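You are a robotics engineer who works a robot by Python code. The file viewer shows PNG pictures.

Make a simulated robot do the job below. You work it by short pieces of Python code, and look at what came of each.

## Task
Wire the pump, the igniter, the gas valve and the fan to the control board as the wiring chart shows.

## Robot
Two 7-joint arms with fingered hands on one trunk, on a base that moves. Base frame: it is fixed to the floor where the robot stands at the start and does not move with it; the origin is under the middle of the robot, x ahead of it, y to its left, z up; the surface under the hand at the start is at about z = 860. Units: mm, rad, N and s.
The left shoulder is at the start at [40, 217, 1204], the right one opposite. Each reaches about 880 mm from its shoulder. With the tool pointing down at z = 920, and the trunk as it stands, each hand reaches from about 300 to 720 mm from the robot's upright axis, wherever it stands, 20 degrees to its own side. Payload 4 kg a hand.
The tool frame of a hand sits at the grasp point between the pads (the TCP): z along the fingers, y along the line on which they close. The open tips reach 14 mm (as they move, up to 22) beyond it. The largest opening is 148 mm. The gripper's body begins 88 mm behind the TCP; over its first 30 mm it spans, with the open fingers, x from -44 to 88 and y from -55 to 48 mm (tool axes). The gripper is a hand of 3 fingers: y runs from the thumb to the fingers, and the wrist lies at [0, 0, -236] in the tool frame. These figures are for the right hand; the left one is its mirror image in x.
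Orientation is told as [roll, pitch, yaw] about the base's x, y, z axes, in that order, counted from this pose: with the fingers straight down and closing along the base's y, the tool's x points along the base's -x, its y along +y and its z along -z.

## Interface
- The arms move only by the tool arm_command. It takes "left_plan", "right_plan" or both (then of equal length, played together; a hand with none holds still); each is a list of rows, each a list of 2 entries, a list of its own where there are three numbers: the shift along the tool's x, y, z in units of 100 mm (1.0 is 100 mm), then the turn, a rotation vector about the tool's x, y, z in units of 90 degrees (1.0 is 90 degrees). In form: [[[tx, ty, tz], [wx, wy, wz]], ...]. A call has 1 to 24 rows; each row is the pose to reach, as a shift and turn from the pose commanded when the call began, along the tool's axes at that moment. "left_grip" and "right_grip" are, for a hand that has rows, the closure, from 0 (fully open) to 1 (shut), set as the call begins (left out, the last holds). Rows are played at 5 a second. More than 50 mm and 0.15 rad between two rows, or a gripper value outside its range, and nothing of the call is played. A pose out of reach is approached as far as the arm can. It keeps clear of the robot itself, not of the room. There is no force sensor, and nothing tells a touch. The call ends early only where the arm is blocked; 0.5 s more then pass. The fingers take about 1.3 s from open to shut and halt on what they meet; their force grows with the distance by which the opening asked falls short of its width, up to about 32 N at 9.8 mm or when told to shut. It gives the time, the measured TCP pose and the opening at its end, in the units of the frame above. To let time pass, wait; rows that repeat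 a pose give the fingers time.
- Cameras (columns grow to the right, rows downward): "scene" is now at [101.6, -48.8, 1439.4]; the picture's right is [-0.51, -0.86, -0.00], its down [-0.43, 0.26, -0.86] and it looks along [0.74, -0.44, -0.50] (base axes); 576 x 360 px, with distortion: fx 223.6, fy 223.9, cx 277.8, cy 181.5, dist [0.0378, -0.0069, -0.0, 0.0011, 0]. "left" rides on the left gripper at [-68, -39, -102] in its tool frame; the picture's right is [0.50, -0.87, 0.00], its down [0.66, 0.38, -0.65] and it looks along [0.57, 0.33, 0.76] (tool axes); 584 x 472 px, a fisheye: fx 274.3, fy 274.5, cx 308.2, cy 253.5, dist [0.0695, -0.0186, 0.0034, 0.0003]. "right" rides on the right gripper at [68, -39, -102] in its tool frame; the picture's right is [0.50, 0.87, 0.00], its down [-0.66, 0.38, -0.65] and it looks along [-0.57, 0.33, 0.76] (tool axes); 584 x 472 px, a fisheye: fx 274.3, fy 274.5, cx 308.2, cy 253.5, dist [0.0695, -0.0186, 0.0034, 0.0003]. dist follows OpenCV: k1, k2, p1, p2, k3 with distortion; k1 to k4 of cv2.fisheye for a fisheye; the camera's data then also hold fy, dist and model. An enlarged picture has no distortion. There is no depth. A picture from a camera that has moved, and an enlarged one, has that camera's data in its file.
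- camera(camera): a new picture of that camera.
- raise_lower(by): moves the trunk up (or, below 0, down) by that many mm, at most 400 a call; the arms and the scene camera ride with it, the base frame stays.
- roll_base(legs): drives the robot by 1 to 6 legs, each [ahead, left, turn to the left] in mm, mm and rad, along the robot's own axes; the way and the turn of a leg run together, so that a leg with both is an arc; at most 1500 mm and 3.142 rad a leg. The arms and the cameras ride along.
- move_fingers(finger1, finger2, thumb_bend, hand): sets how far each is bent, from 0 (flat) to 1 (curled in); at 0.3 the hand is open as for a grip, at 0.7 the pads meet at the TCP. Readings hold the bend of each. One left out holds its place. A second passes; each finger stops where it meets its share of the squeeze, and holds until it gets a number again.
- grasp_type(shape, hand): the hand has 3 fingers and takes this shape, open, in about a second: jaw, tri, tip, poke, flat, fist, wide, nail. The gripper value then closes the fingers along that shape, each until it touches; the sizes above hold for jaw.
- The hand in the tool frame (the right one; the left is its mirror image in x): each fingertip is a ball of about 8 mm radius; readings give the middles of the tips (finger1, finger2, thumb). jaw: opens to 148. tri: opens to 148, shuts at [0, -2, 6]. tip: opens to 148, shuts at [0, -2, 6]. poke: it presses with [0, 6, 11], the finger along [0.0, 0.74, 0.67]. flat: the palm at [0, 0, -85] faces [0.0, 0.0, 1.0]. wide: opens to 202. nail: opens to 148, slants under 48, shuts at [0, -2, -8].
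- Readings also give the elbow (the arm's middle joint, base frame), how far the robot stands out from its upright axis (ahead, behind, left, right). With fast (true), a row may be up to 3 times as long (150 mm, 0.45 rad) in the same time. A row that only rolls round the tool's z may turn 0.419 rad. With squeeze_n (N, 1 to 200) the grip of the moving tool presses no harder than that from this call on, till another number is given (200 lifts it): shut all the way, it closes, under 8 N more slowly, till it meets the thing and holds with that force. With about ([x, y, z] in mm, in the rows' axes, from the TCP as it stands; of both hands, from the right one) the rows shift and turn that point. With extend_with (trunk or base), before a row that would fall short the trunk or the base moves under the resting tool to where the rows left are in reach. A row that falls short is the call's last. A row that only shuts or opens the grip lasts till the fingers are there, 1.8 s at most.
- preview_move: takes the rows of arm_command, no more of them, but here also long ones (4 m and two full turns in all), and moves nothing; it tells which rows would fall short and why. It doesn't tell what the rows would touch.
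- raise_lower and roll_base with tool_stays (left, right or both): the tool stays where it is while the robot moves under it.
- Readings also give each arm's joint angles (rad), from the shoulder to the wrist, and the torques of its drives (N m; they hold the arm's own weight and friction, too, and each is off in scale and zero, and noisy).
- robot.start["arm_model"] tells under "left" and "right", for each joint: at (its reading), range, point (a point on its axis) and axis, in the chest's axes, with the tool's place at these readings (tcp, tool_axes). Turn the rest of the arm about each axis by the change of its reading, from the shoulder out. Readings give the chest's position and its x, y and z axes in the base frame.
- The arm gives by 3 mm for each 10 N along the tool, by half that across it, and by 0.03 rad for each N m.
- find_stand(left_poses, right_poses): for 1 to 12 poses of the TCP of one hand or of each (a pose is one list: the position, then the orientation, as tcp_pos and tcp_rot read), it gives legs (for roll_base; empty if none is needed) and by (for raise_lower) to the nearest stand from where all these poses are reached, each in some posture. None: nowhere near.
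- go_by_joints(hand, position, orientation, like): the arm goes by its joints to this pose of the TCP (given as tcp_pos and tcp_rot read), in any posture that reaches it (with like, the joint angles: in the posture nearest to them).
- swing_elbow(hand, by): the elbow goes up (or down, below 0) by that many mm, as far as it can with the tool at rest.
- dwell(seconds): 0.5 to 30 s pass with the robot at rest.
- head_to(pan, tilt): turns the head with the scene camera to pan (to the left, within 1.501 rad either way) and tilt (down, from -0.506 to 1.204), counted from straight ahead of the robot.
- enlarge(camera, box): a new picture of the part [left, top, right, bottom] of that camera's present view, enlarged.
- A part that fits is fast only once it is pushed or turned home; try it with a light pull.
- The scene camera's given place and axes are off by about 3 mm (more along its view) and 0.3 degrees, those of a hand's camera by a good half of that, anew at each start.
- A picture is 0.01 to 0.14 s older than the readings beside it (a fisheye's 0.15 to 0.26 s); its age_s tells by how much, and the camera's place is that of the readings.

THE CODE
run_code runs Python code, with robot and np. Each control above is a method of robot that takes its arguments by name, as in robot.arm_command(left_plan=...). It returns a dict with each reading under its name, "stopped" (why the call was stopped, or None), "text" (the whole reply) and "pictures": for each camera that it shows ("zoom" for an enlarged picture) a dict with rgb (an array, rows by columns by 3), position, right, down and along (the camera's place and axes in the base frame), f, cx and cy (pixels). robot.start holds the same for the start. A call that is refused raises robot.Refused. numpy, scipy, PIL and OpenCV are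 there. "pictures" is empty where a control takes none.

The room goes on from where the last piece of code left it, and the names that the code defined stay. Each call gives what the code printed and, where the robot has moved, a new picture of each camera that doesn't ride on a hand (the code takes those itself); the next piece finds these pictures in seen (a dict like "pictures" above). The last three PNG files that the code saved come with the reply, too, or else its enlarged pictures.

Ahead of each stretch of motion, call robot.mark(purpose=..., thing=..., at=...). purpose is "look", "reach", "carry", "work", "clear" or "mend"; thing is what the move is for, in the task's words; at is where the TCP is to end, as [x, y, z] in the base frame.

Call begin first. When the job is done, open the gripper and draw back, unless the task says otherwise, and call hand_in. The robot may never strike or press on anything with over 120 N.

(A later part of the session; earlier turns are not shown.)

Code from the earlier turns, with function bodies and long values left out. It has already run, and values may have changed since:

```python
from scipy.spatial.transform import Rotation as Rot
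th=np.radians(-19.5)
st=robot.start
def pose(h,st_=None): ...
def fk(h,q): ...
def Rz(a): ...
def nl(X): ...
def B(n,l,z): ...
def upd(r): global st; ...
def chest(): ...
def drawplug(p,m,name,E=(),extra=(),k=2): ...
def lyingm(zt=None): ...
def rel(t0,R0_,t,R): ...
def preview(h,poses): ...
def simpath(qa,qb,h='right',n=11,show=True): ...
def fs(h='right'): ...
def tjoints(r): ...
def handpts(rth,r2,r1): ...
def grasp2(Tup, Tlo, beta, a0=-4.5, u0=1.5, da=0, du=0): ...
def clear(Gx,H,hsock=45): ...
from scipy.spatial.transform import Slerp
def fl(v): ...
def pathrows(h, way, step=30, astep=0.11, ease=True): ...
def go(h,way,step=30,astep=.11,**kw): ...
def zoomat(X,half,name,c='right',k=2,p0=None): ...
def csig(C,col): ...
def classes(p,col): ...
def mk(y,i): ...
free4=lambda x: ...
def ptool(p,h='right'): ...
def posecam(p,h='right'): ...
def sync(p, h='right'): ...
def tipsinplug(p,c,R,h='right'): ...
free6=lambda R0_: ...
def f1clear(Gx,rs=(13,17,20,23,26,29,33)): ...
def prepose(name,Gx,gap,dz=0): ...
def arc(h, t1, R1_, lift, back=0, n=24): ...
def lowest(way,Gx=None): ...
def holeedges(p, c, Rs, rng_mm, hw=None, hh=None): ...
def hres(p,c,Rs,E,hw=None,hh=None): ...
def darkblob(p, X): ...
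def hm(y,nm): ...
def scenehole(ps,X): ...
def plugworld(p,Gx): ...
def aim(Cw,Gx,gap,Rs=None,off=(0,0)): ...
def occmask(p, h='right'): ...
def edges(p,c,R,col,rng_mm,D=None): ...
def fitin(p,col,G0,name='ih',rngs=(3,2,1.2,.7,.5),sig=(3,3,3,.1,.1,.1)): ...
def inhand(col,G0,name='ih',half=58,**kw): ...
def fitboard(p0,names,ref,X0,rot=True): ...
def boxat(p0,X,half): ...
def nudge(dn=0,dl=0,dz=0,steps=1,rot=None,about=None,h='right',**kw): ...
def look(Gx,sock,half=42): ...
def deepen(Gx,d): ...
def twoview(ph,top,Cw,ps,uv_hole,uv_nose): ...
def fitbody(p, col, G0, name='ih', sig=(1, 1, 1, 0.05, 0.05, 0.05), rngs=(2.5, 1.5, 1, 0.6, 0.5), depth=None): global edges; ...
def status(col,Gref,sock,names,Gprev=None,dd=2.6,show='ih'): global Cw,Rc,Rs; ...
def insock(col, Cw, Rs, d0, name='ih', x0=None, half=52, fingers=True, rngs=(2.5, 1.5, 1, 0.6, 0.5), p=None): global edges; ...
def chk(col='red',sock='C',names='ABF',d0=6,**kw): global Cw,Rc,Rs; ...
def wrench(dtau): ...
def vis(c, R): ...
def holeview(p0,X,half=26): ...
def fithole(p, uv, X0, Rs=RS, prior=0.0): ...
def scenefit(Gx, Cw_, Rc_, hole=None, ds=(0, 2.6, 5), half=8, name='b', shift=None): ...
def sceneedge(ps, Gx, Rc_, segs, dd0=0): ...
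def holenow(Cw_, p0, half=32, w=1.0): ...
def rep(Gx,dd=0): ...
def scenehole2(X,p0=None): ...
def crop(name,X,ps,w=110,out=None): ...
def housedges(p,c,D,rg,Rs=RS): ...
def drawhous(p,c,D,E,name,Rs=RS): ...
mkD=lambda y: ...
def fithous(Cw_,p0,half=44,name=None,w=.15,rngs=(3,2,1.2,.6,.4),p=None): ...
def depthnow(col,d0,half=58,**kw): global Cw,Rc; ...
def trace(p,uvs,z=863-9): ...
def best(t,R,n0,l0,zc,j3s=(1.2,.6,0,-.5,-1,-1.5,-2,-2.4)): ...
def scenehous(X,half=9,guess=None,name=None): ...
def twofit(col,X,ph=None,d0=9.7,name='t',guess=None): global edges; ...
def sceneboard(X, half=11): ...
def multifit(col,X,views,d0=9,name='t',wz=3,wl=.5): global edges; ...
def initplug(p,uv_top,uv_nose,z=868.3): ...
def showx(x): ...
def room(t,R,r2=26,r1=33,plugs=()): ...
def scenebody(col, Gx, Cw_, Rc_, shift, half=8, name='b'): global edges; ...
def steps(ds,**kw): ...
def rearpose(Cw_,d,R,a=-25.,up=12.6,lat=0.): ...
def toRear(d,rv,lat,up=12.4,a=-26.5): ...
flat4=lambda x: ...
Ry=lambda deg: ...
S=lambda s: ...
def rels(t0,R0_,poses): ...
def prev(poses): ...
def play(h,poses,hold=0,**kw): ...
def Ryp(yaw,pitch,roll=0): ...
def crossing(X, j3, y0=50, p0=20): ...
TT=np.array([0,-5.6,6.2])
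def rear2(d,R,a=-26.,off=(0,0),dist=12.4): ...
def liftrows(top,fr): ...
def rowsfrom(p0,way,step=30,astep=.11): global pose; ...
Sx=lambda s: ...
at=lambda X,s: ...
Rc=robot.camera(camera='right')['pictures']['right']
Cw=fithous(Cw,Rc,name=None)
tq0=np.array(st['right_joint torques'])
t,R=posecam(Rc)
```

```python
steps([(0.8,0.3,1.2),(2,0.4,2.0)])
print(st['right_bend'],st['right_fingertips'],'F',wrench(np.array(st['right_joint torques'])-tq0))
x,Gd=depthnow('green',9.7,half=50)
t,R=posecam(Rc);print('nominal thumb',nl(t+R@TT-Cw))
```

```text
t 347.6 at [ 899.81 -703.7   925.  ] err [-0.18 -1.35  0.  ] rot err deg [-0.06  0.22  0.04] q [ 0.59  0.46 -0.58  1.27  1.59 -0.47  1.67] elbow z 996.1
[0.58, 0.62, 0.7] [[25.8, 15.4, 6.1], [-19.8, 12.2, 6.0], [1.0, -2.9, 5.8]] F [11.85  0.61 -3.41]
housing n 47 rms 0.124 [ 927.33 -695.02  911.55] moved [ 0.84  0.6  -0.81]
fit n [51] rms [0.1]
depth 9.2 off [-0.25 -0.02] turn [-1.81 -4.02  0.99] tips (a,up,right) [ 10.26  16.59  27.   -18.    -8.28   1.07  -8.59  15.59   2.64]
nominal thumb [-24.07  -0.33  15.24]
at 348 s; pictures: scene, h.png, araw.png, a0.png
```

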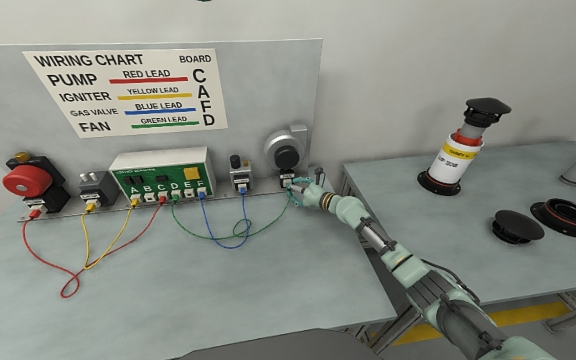

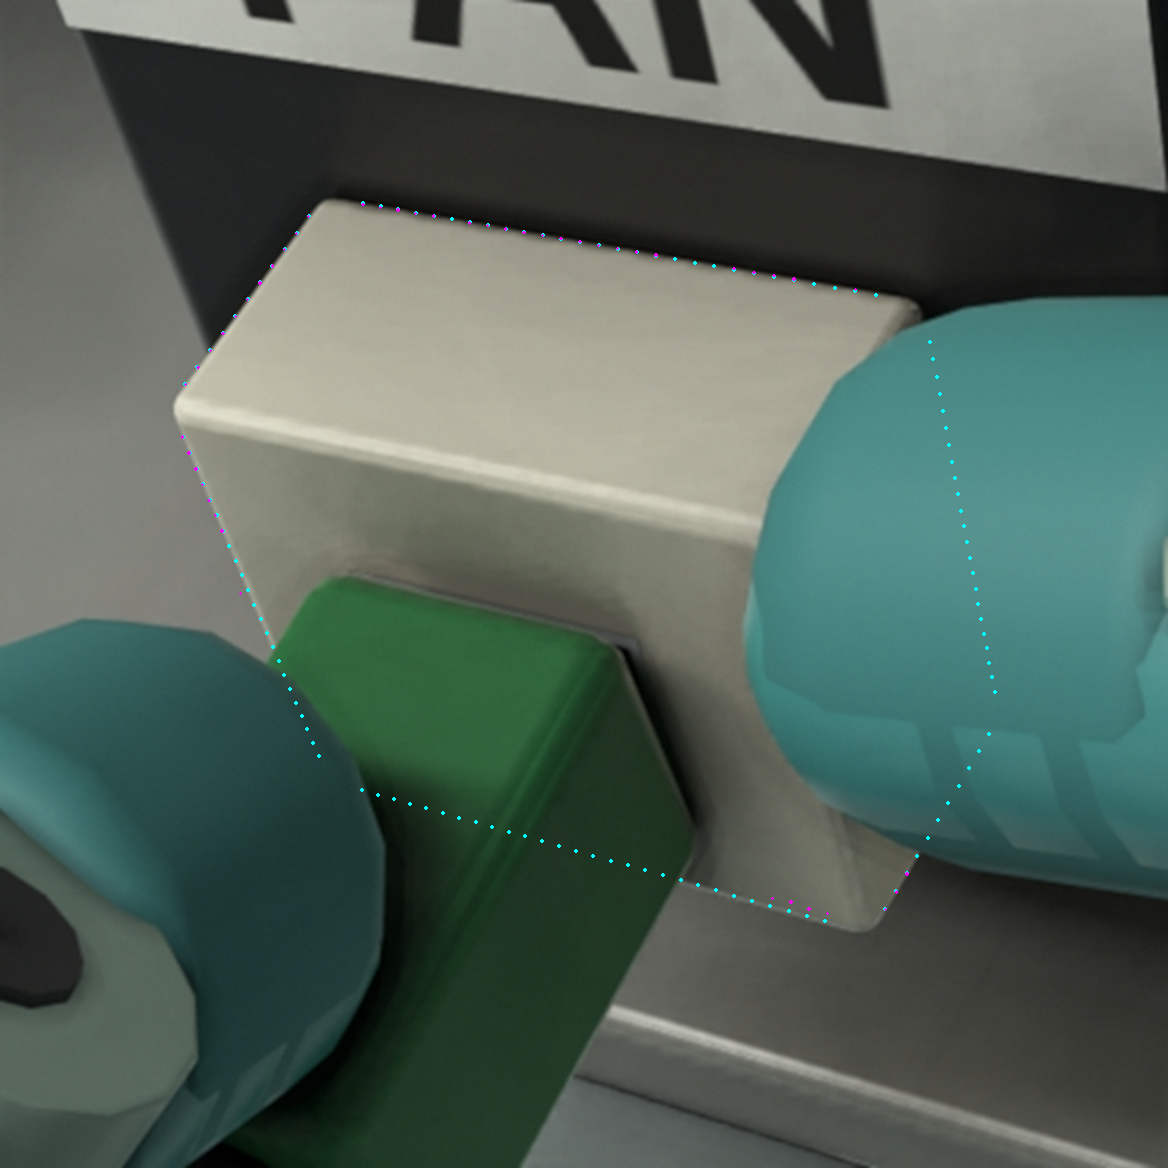

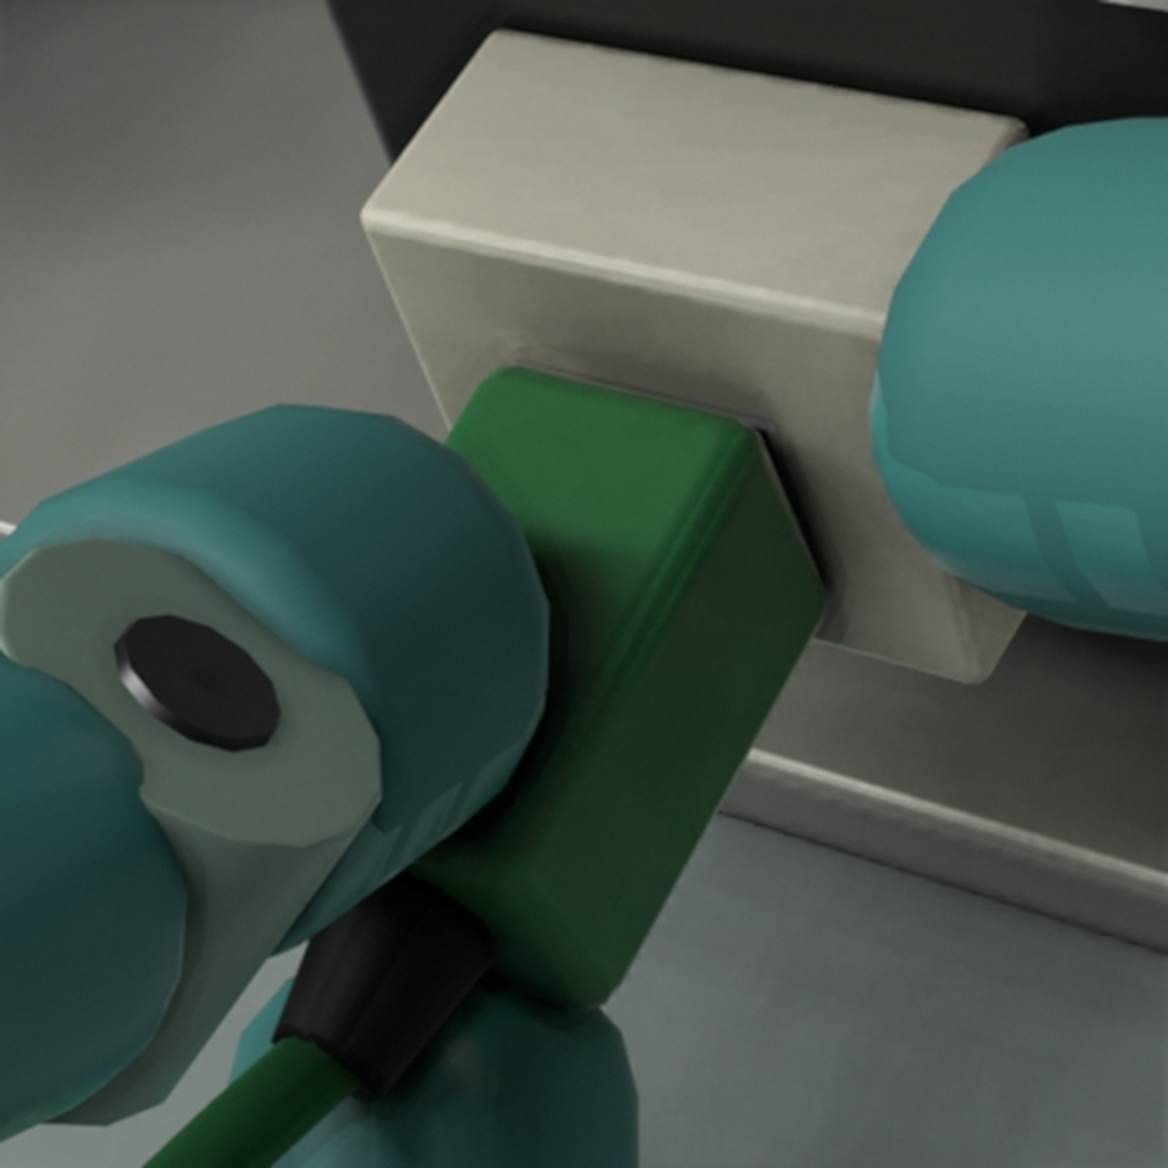

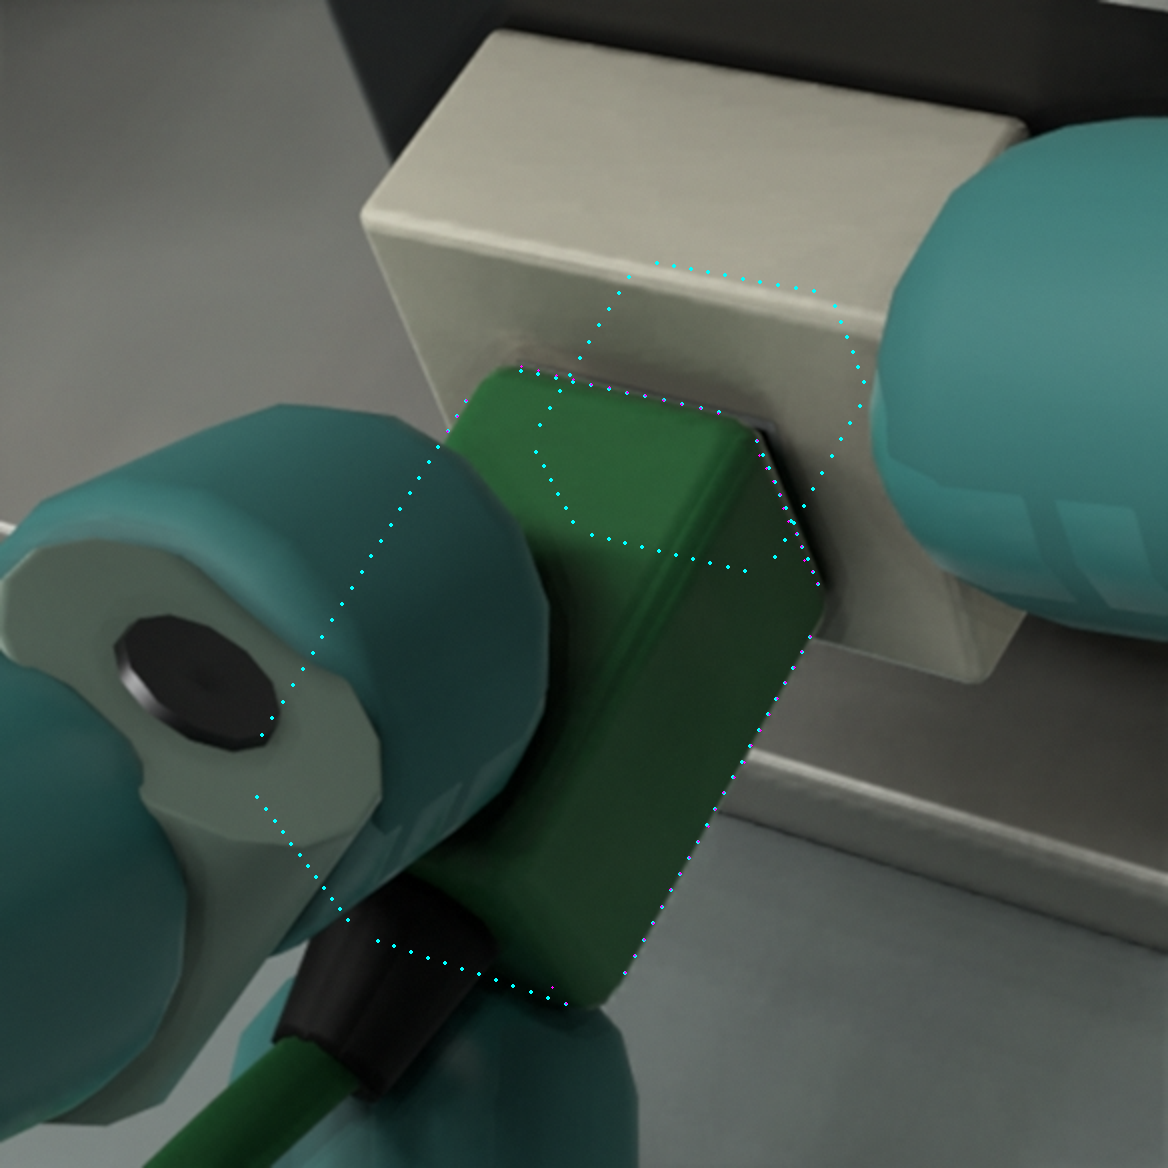

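```python
steps([(-3.5,0,0),(-6.5,0,0)])
print('F',wrench(np.array(st['right_joint torques'])-tq0))
upd(robot.move_fingers(hand='right',finger2=0.58,thumb_bend=0.695))
x,Gd=depthnow('green',9.2,half=50)
t,R=posecam(Rc);print('nominal thumb',nl(t+R@TT-Cw));print(Rz(-th)@R)
RD=chest()[1]@fk('right',np.array([0.56,0.11,-0.53,1.23,0.98,-0.39,1.88]))[1];print(Rz(-th)@RD,np.degrees(Rz(-th)@Rot.from_matrix(RD@R.T).as_rotvec()))
print('f2-thumb now',nl(R@(np.array([-14.6,8.8,6.3])-TT)),'D',nl(RD@(np.array([-14.6,8.8,6.3])-TT)))
```

```text
t 348.4 at [ 897.32 -702.35  925.3 ] err [4.01 1.35 0.3 ] rot err deg [ 0.23 -0.07 -0.14] q [ 0.58  0.46 -0.58  1.29  1.56 -0.46  1.71] elbow z 997.4
F [ 1.49 -1.24 -2.32]
housing n 48 rms 0.134 [ 927.37 -695.85  911.83] moved [ 0.05 -0.83  0.27]
fit n [58] rms [0.07]
depth 9.3 off [-0.12 -0.04] turn [-1.48 -3.06  1.08] tips (a,up,right) [  7.58  15.37  26.85 -23.32 -19.33  -0.74 -12.49  17.55  -2.7 ]
nominal thumb [-26.1   -0.15  13.69]
[[ 0.57  0.26  0.78]
 [-0.5  -0.65  0.57]
 [ 0.66 -0.71 -0.24]]
[[ 0.5   0.33  0.8 ]
 [-0.47 -0.67  0.57]
 [ 0.73 -0.66 -0.19]] [-2.08 -5.26  0.32]
f2-thumb now [ -4.43  -2.04 -19.92] D [ -2.57  -2.78 -20.16]
at 350 s; pictures: scene, h.png, araw.png, a0.png
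```

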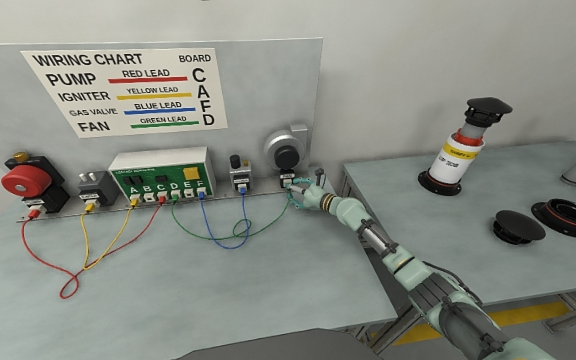

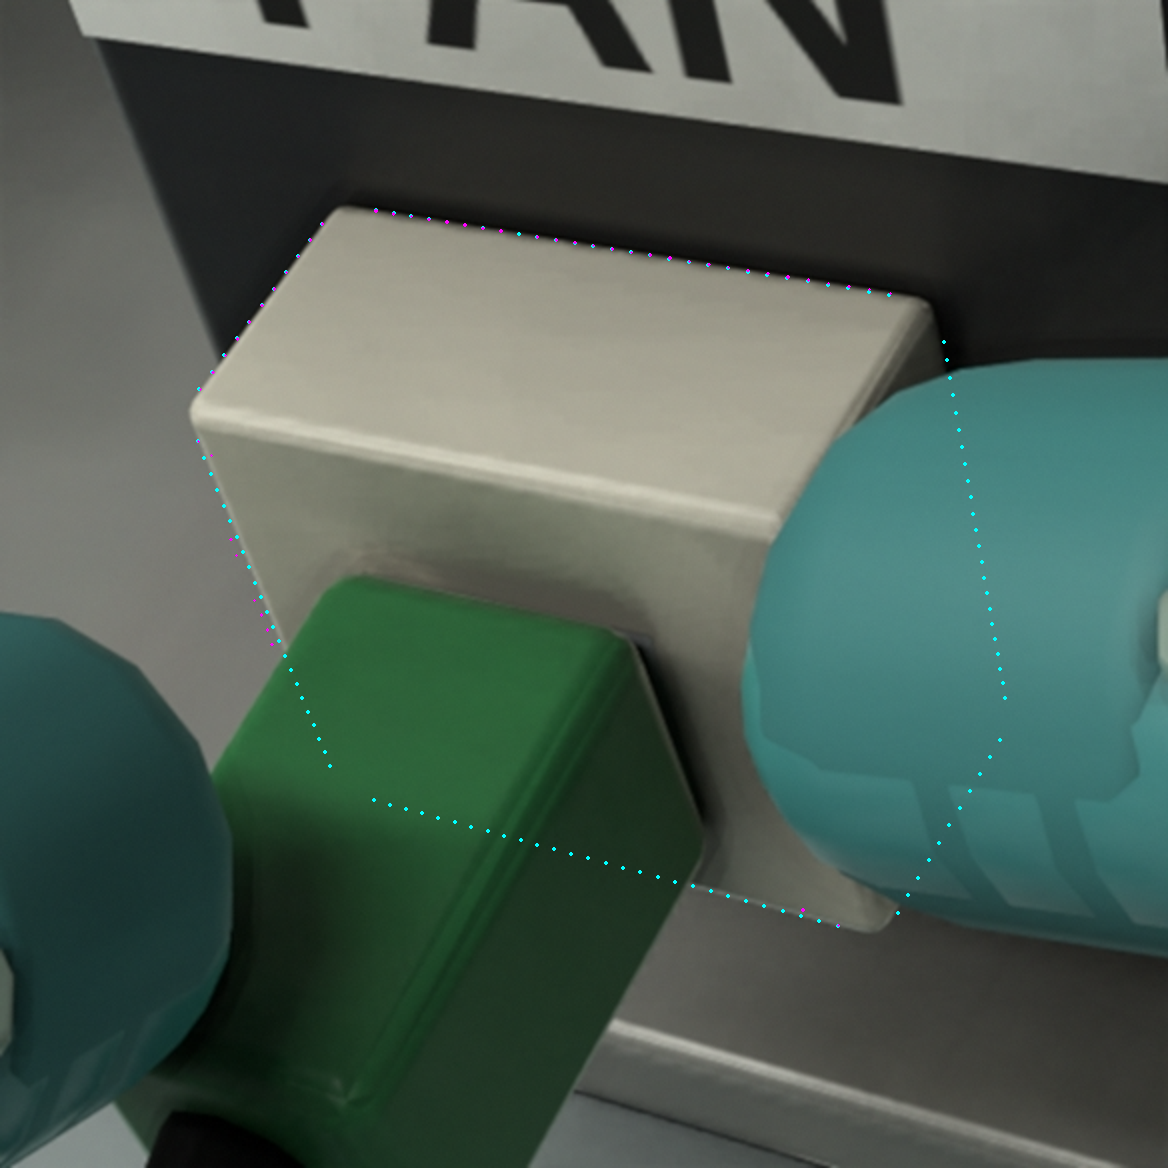

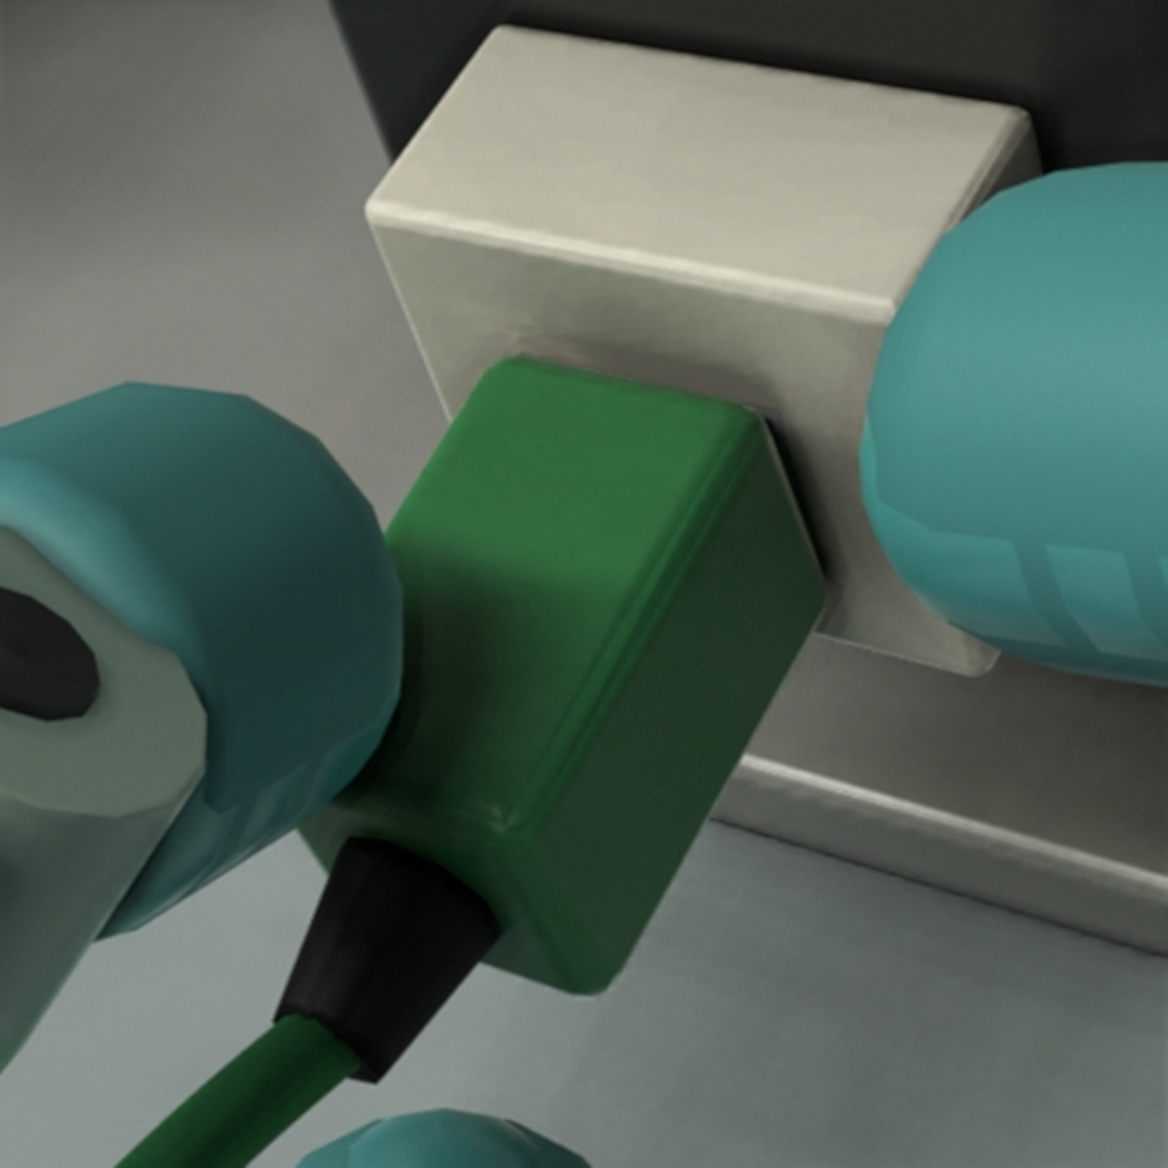

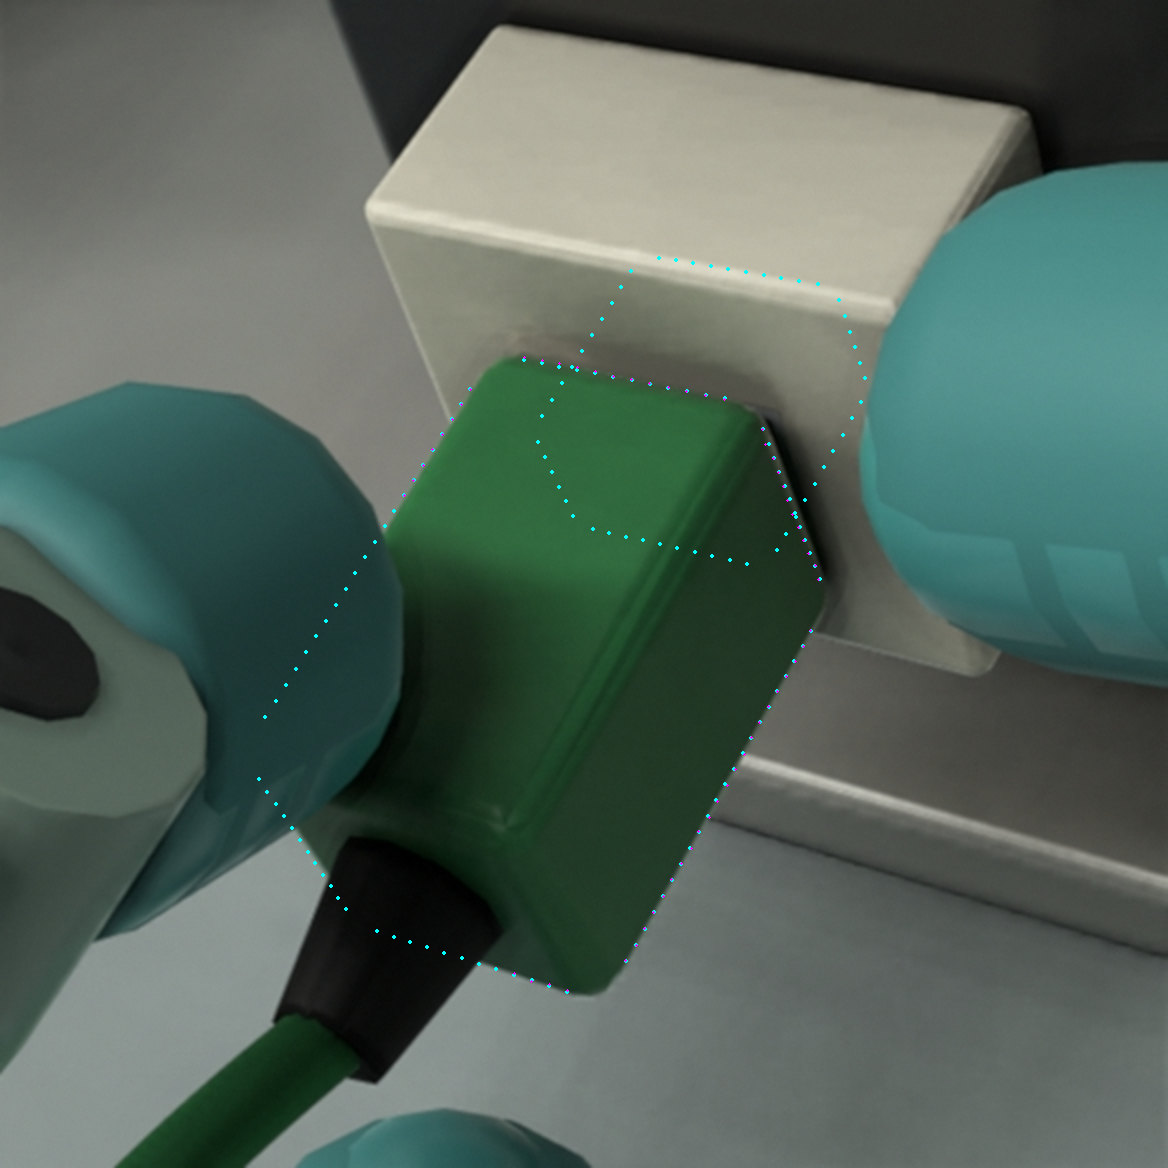

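```python
sync(Rc);t,R=pose('right')
t1=Cw+B(-33.8,0.6,11.8)-RD@TT
sl=Slerp([0,1],Rot.from_matrix([R,RD]));Rm=sl(.5).as_matrix()
rows=[(Cw+B(-31.5,0.2,13.5)-Rm@TT,Rm),(t1,RD)]
if prev(rows):
    play('right',rows)
    x,Gd=depthnow('green',9.3,half=56)
    t,R=posecam(Rc);print('nominal thumb',nl(t+R@TT-Cw),'f2 closed',nl(t+R@np.array([-14.6,8.8,6.3])-Cw))
```

```text
every row is in reach
t 350.5 at [ 889.95 -704.01  920.3 ] err [-0.5  -1.44 -0.76] rot err deg [-0.27  0.15 -0.13] q [ 0.53  0.45 -0.54  1.31  1.61 -0.41  1.5 ] elbow z 987.2
housing n 47 rms 0.061 [ 928.53 -695.95  912.3 ] moved [ 1.15 -0.1   0.47]
fit n [57] rms [0.06]
depth 8.8 off [-0.52  0.33] turn [-1.89 -3.52  0.47] tips (a,up,right) [  0.02  17.26  26.26 -29.13 -19.37  -0.25 -20.5   16.76  -3.07]
nominal thumb [-34.45   0.02  12.68] f2 closed [-37.07  -2.85  -7.45]
at 351 s; pictures: scene, h.png, araw.png, a0.png
```

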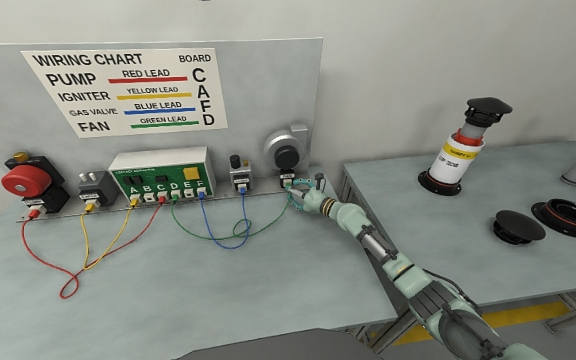

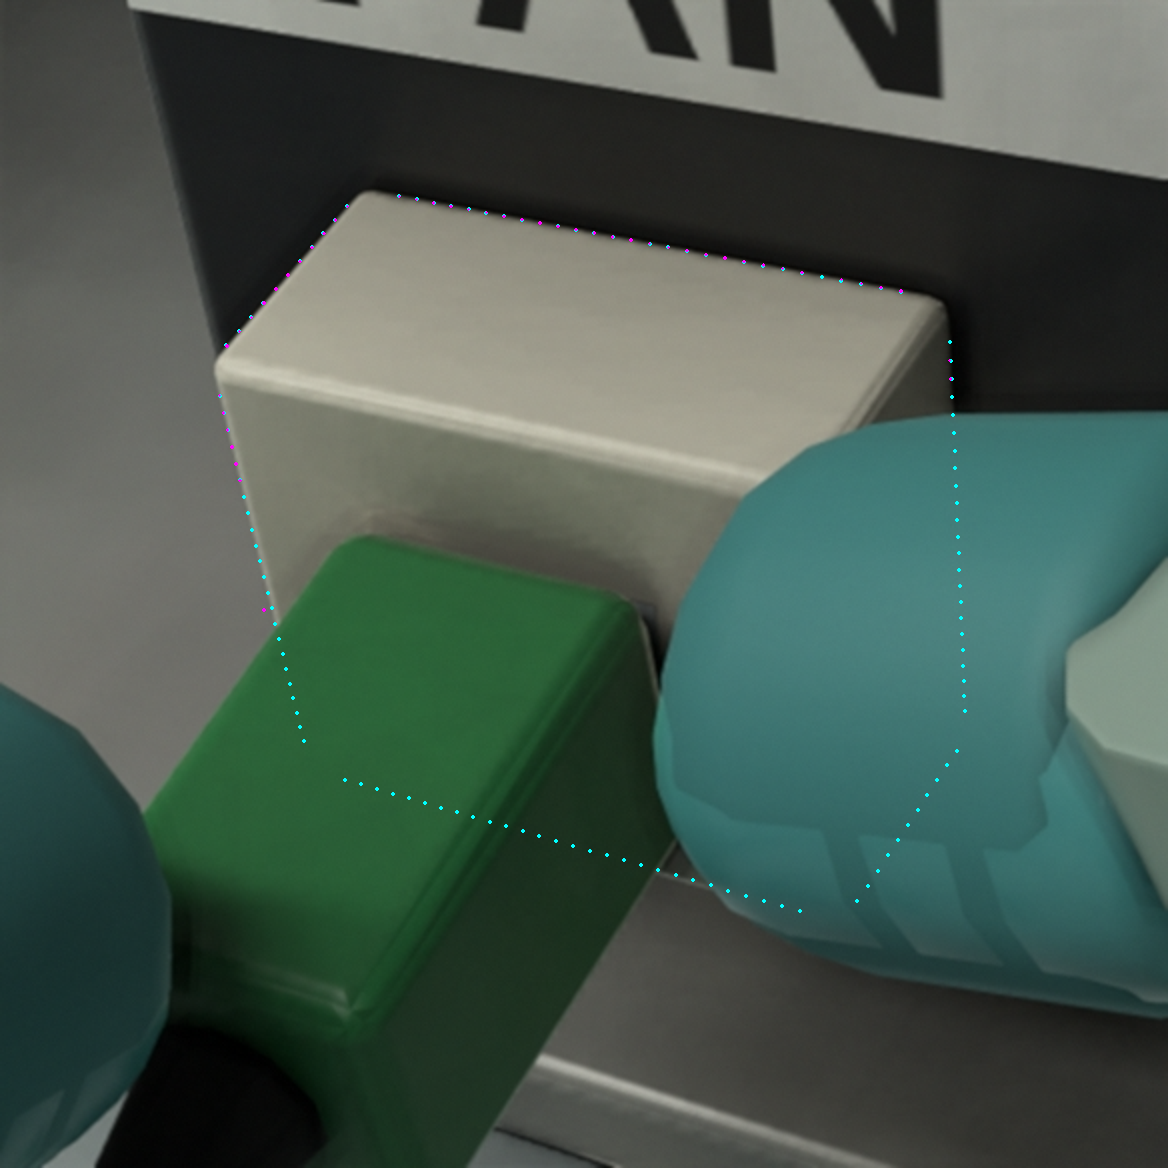

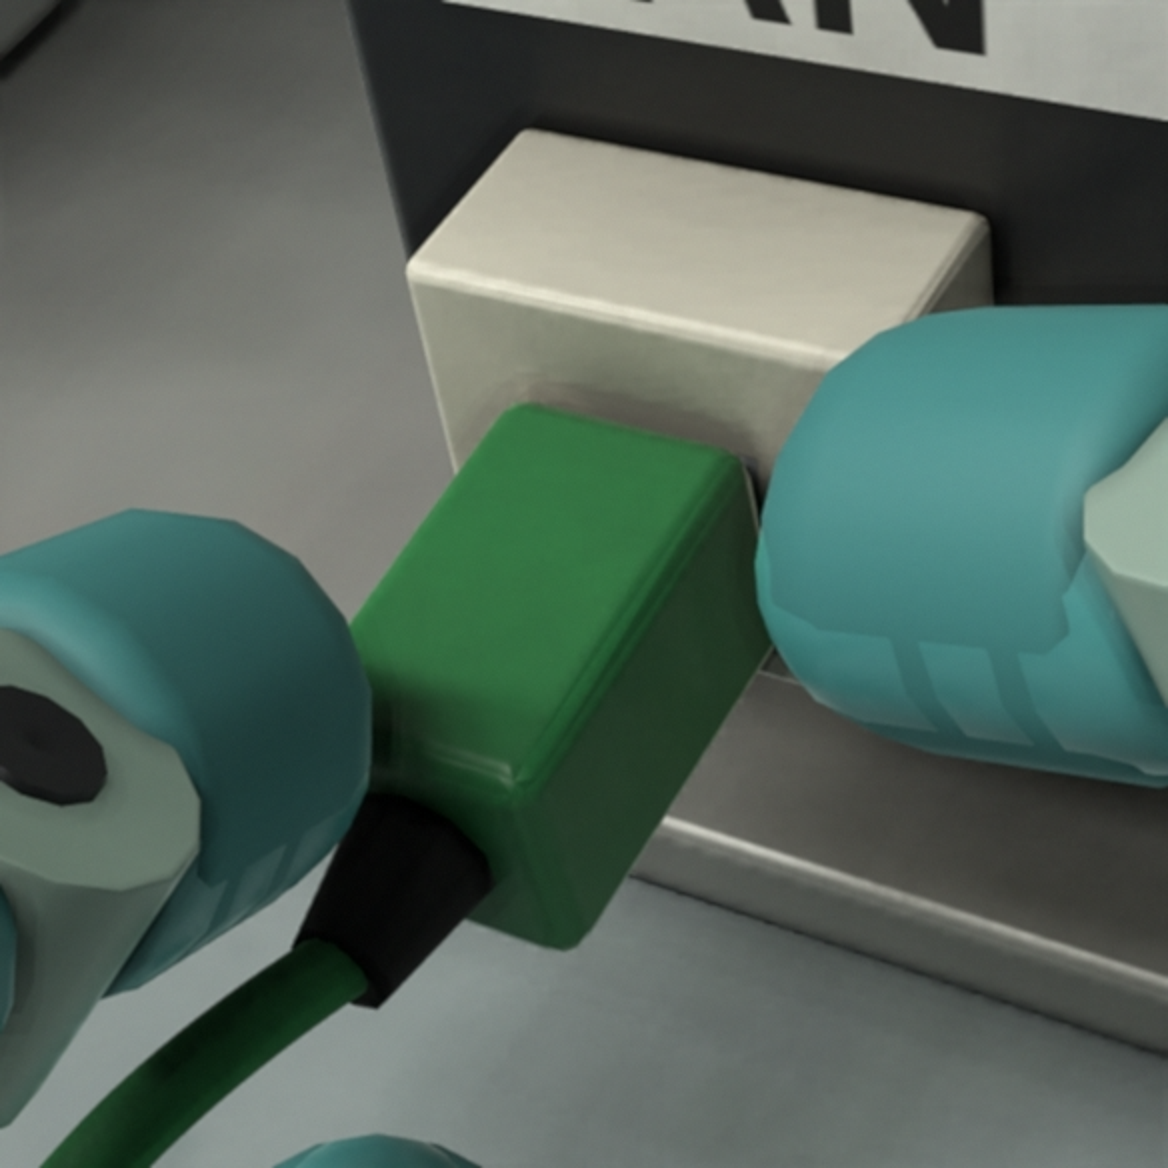

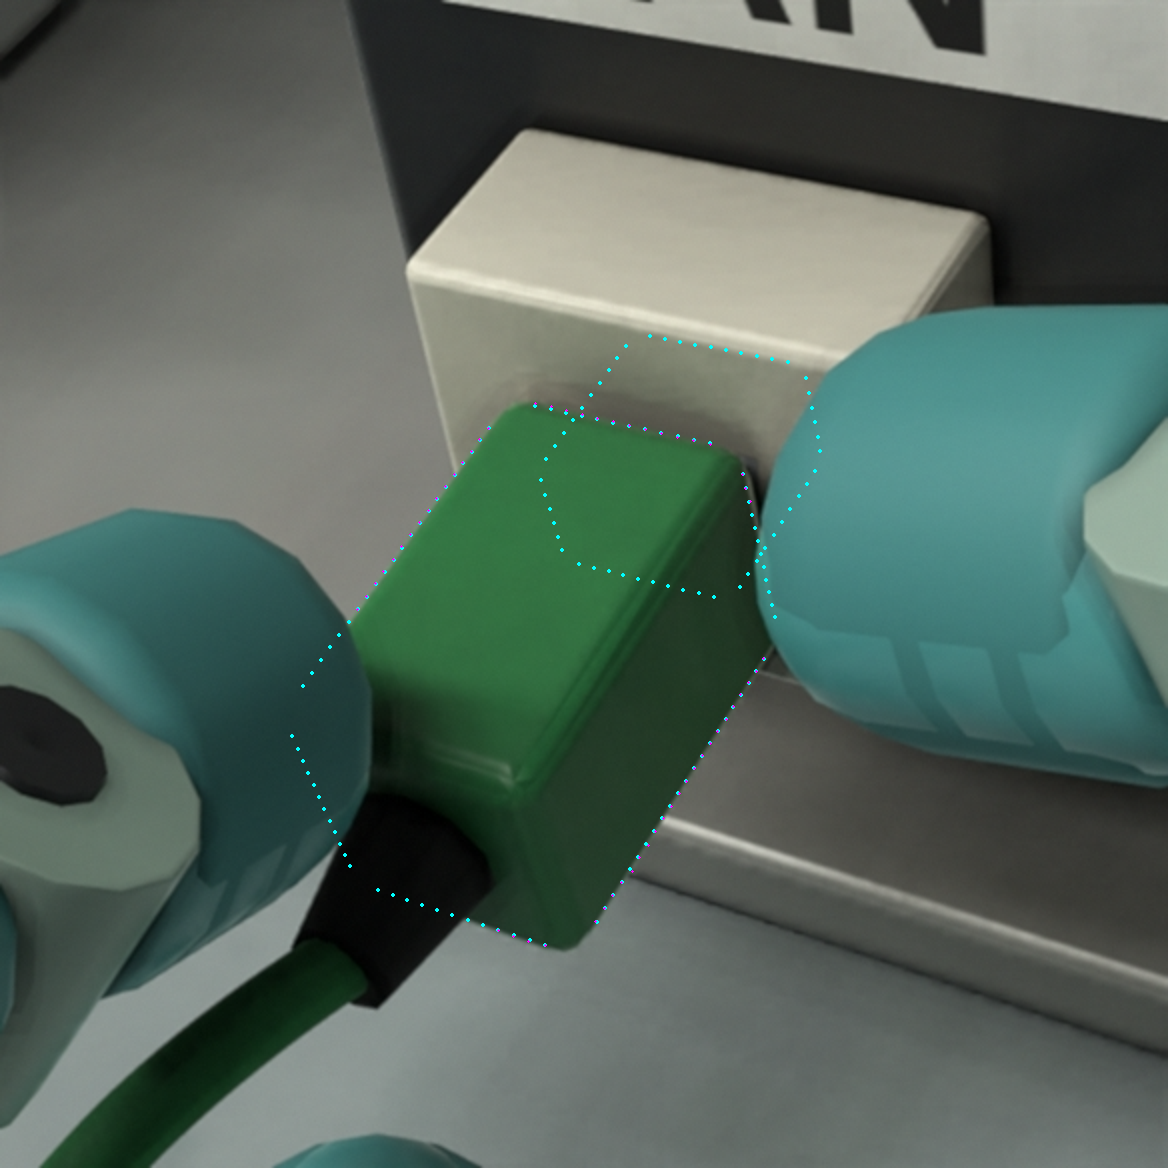

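```python
upd(robot.move_fingers(hand='right',finger2=0.657,thumb_bend=0.712))
tq0=np.array(st['right_joint torques'])
print(st['right_bend'],st['right_fingertips'])
x,Gd=depthnow('green',9.3,half=56)
t,R=posecam(Rc);print('nominal thumb',nl(t+R@TT-Cw))
```

```text
[0.58, 0.65, 0.7] [[25.8, 15.4, 6.1], [-15.0, 8.2, 6.5], [0.0, -7.3, 6.5]]
housing n 50 rms 0.030 [ 928.45 -696.01  912.29] moved [-0.07 -0.06 -0.  ]
fit n [54] rms [0.06]
depth 8.9 off [-0.46  0.25] turn [-1.55  0.15  2.07] tips (a,up,right) [ -1.95  16.22  25.94 -23.56  -8.09   0.29 -20.95  13.13  -2.53]
nominal thumb [-34.45  -0.15  12.35]
at 352 s; pictures: scene, h.png, araw.png, a0.png
```

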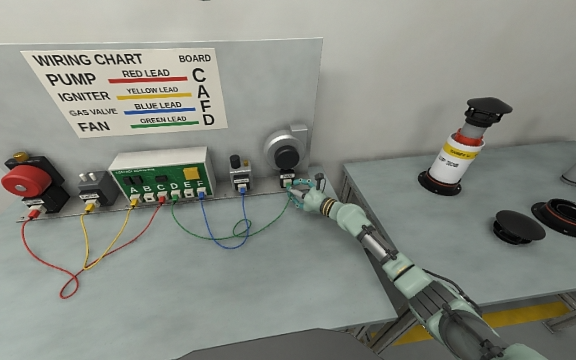

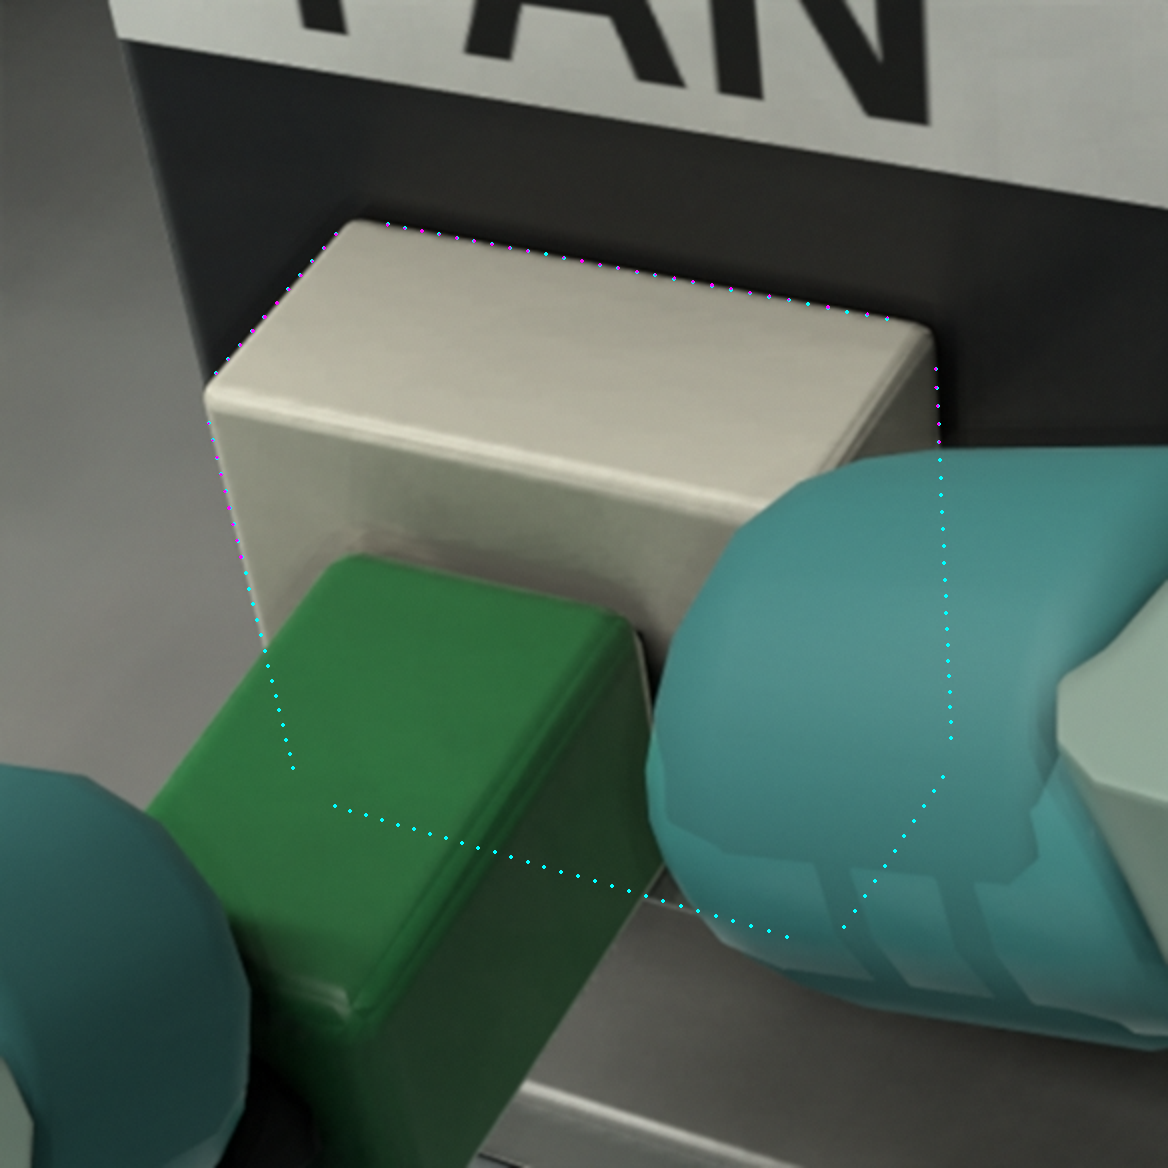

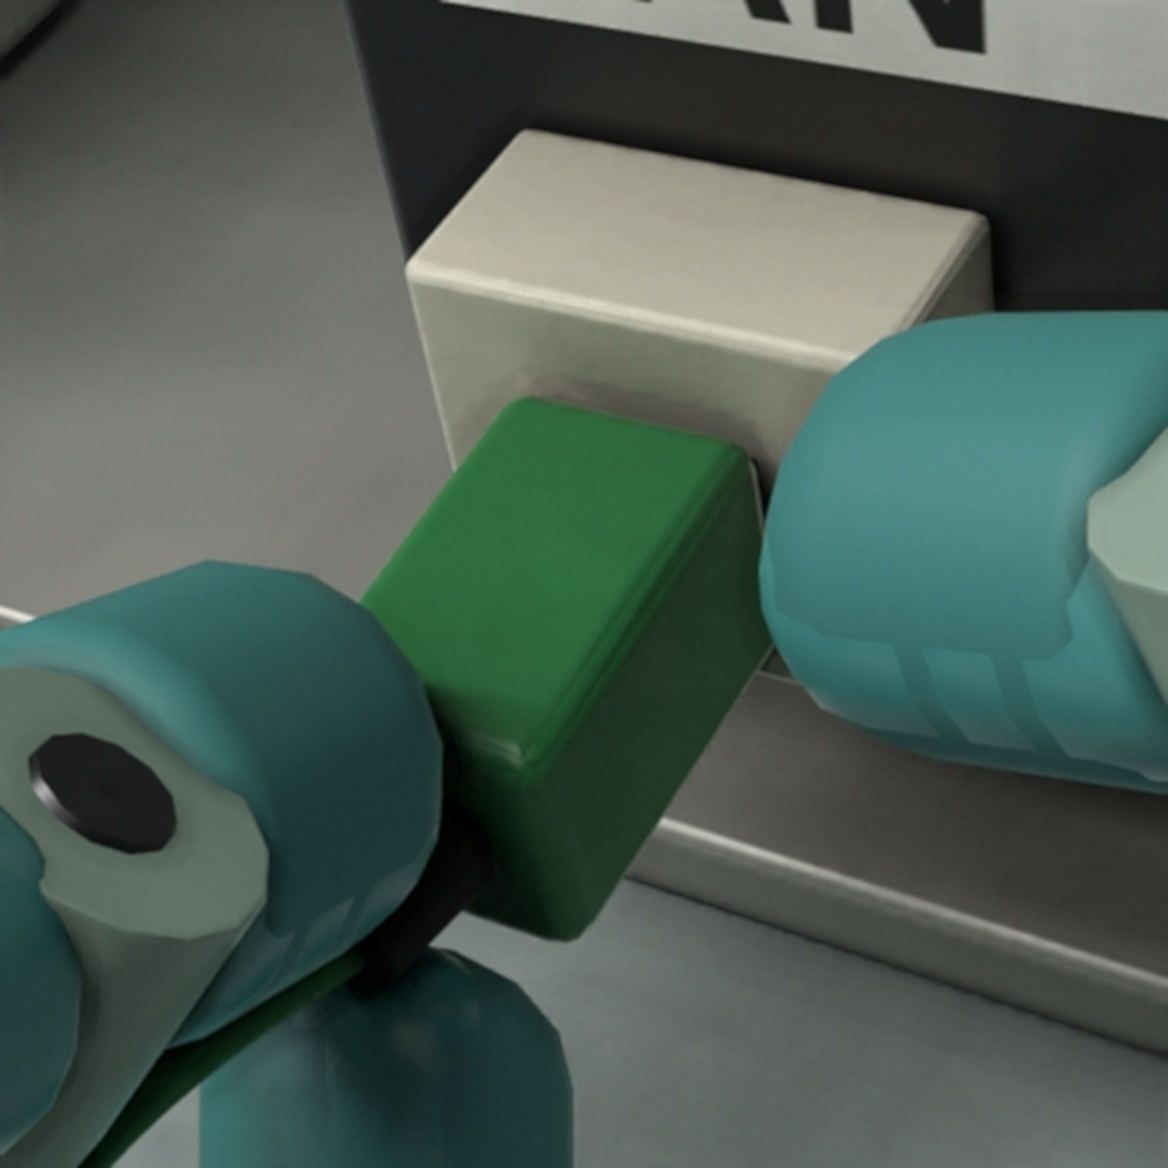

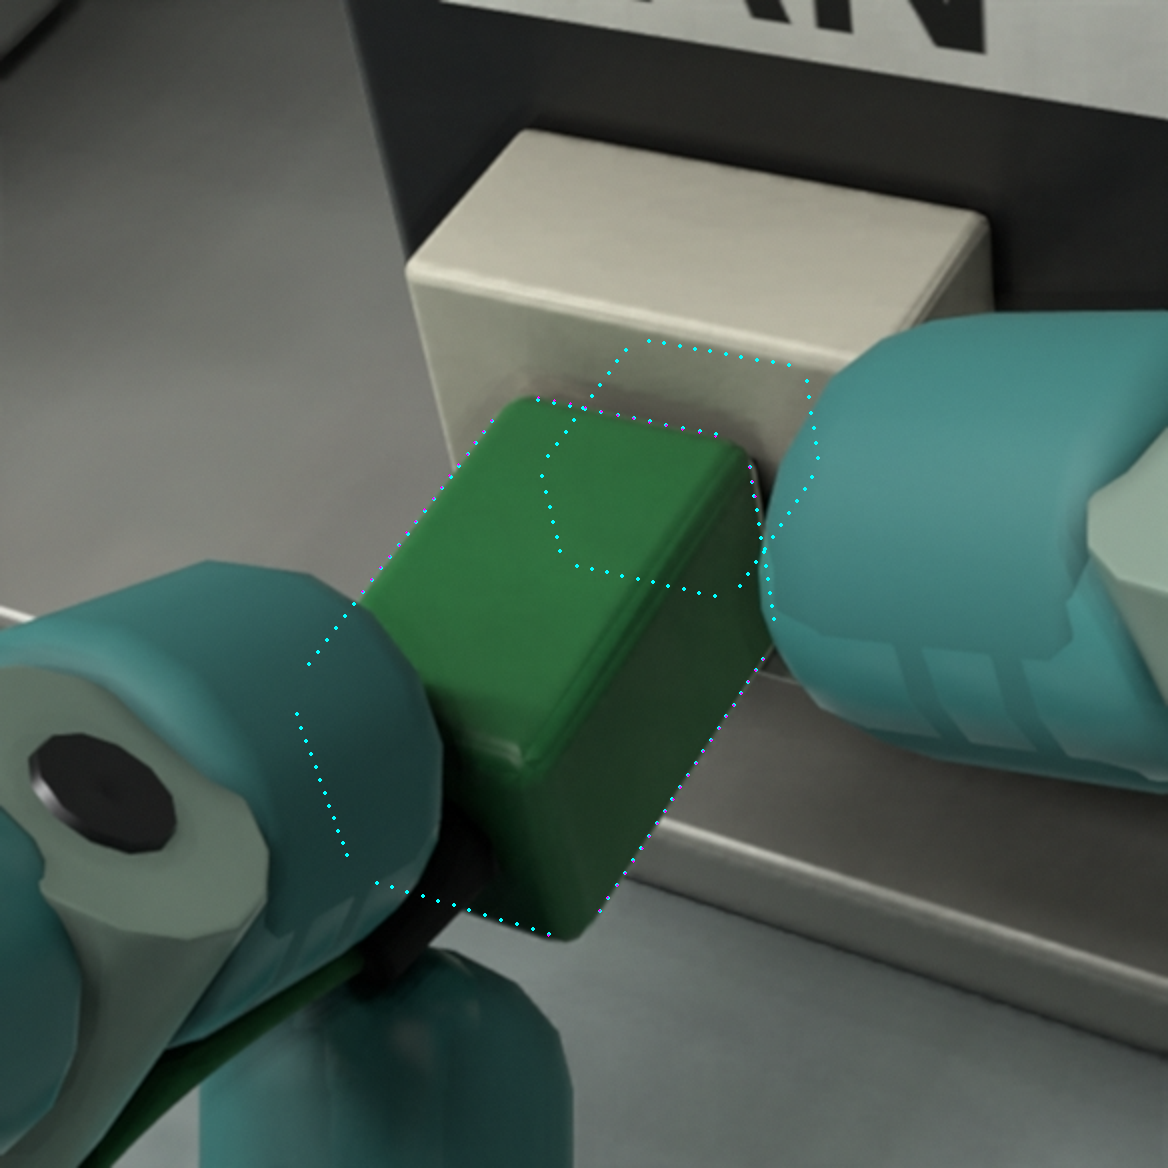

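```python
steps([(3,0.3,-0.3),(7,0.3,-0.6),(11,0.3,-0.9)])
print(st['right_bend'],st['right_fingertips'],'F',wrench(np.array(st['right_joint torques'])-tq0))
x,Gd=depthnow('green',9.8,half=50)
t,R=posecam(Rc);print('nominal thumb',nl(t+R@TT-Cw))
```

```text
t 353.4 at [ 893.49 -702.01  923.4 ] err [-7.34  1.95  4.2 ] rot err deg [-0.05 -0.16  0.47] q [ 0.55  0.43 -0.53  1.26  1.67 -0.43  1.45] elbow z 987.8
[0.58, 0.65, 0.71] [[25.8, 15.4, 6.1], [-14.8, 8.7, 6.5], [-0.2, -6.5, 4.5]] F [15.89  0.55 -5.14]
housing n 44 rms 0.100 [ 927.91 -695.49  911.61] moved [-0.55  0.52 -0.68]
fit n [61] rms [0.08]
depth 10.0 off [-0.05  0.04] turn [-0.73  0.97  0.95] tips (a,up,right) [  2.37  17.31  24.72 -19.24  -7.9    0.41 -18.76  13.17  -1.63]
nominal thumb [-29.45   1.5   12.96]
at 353 s; pictures: scene, h.png, araw.png, a0.png
```

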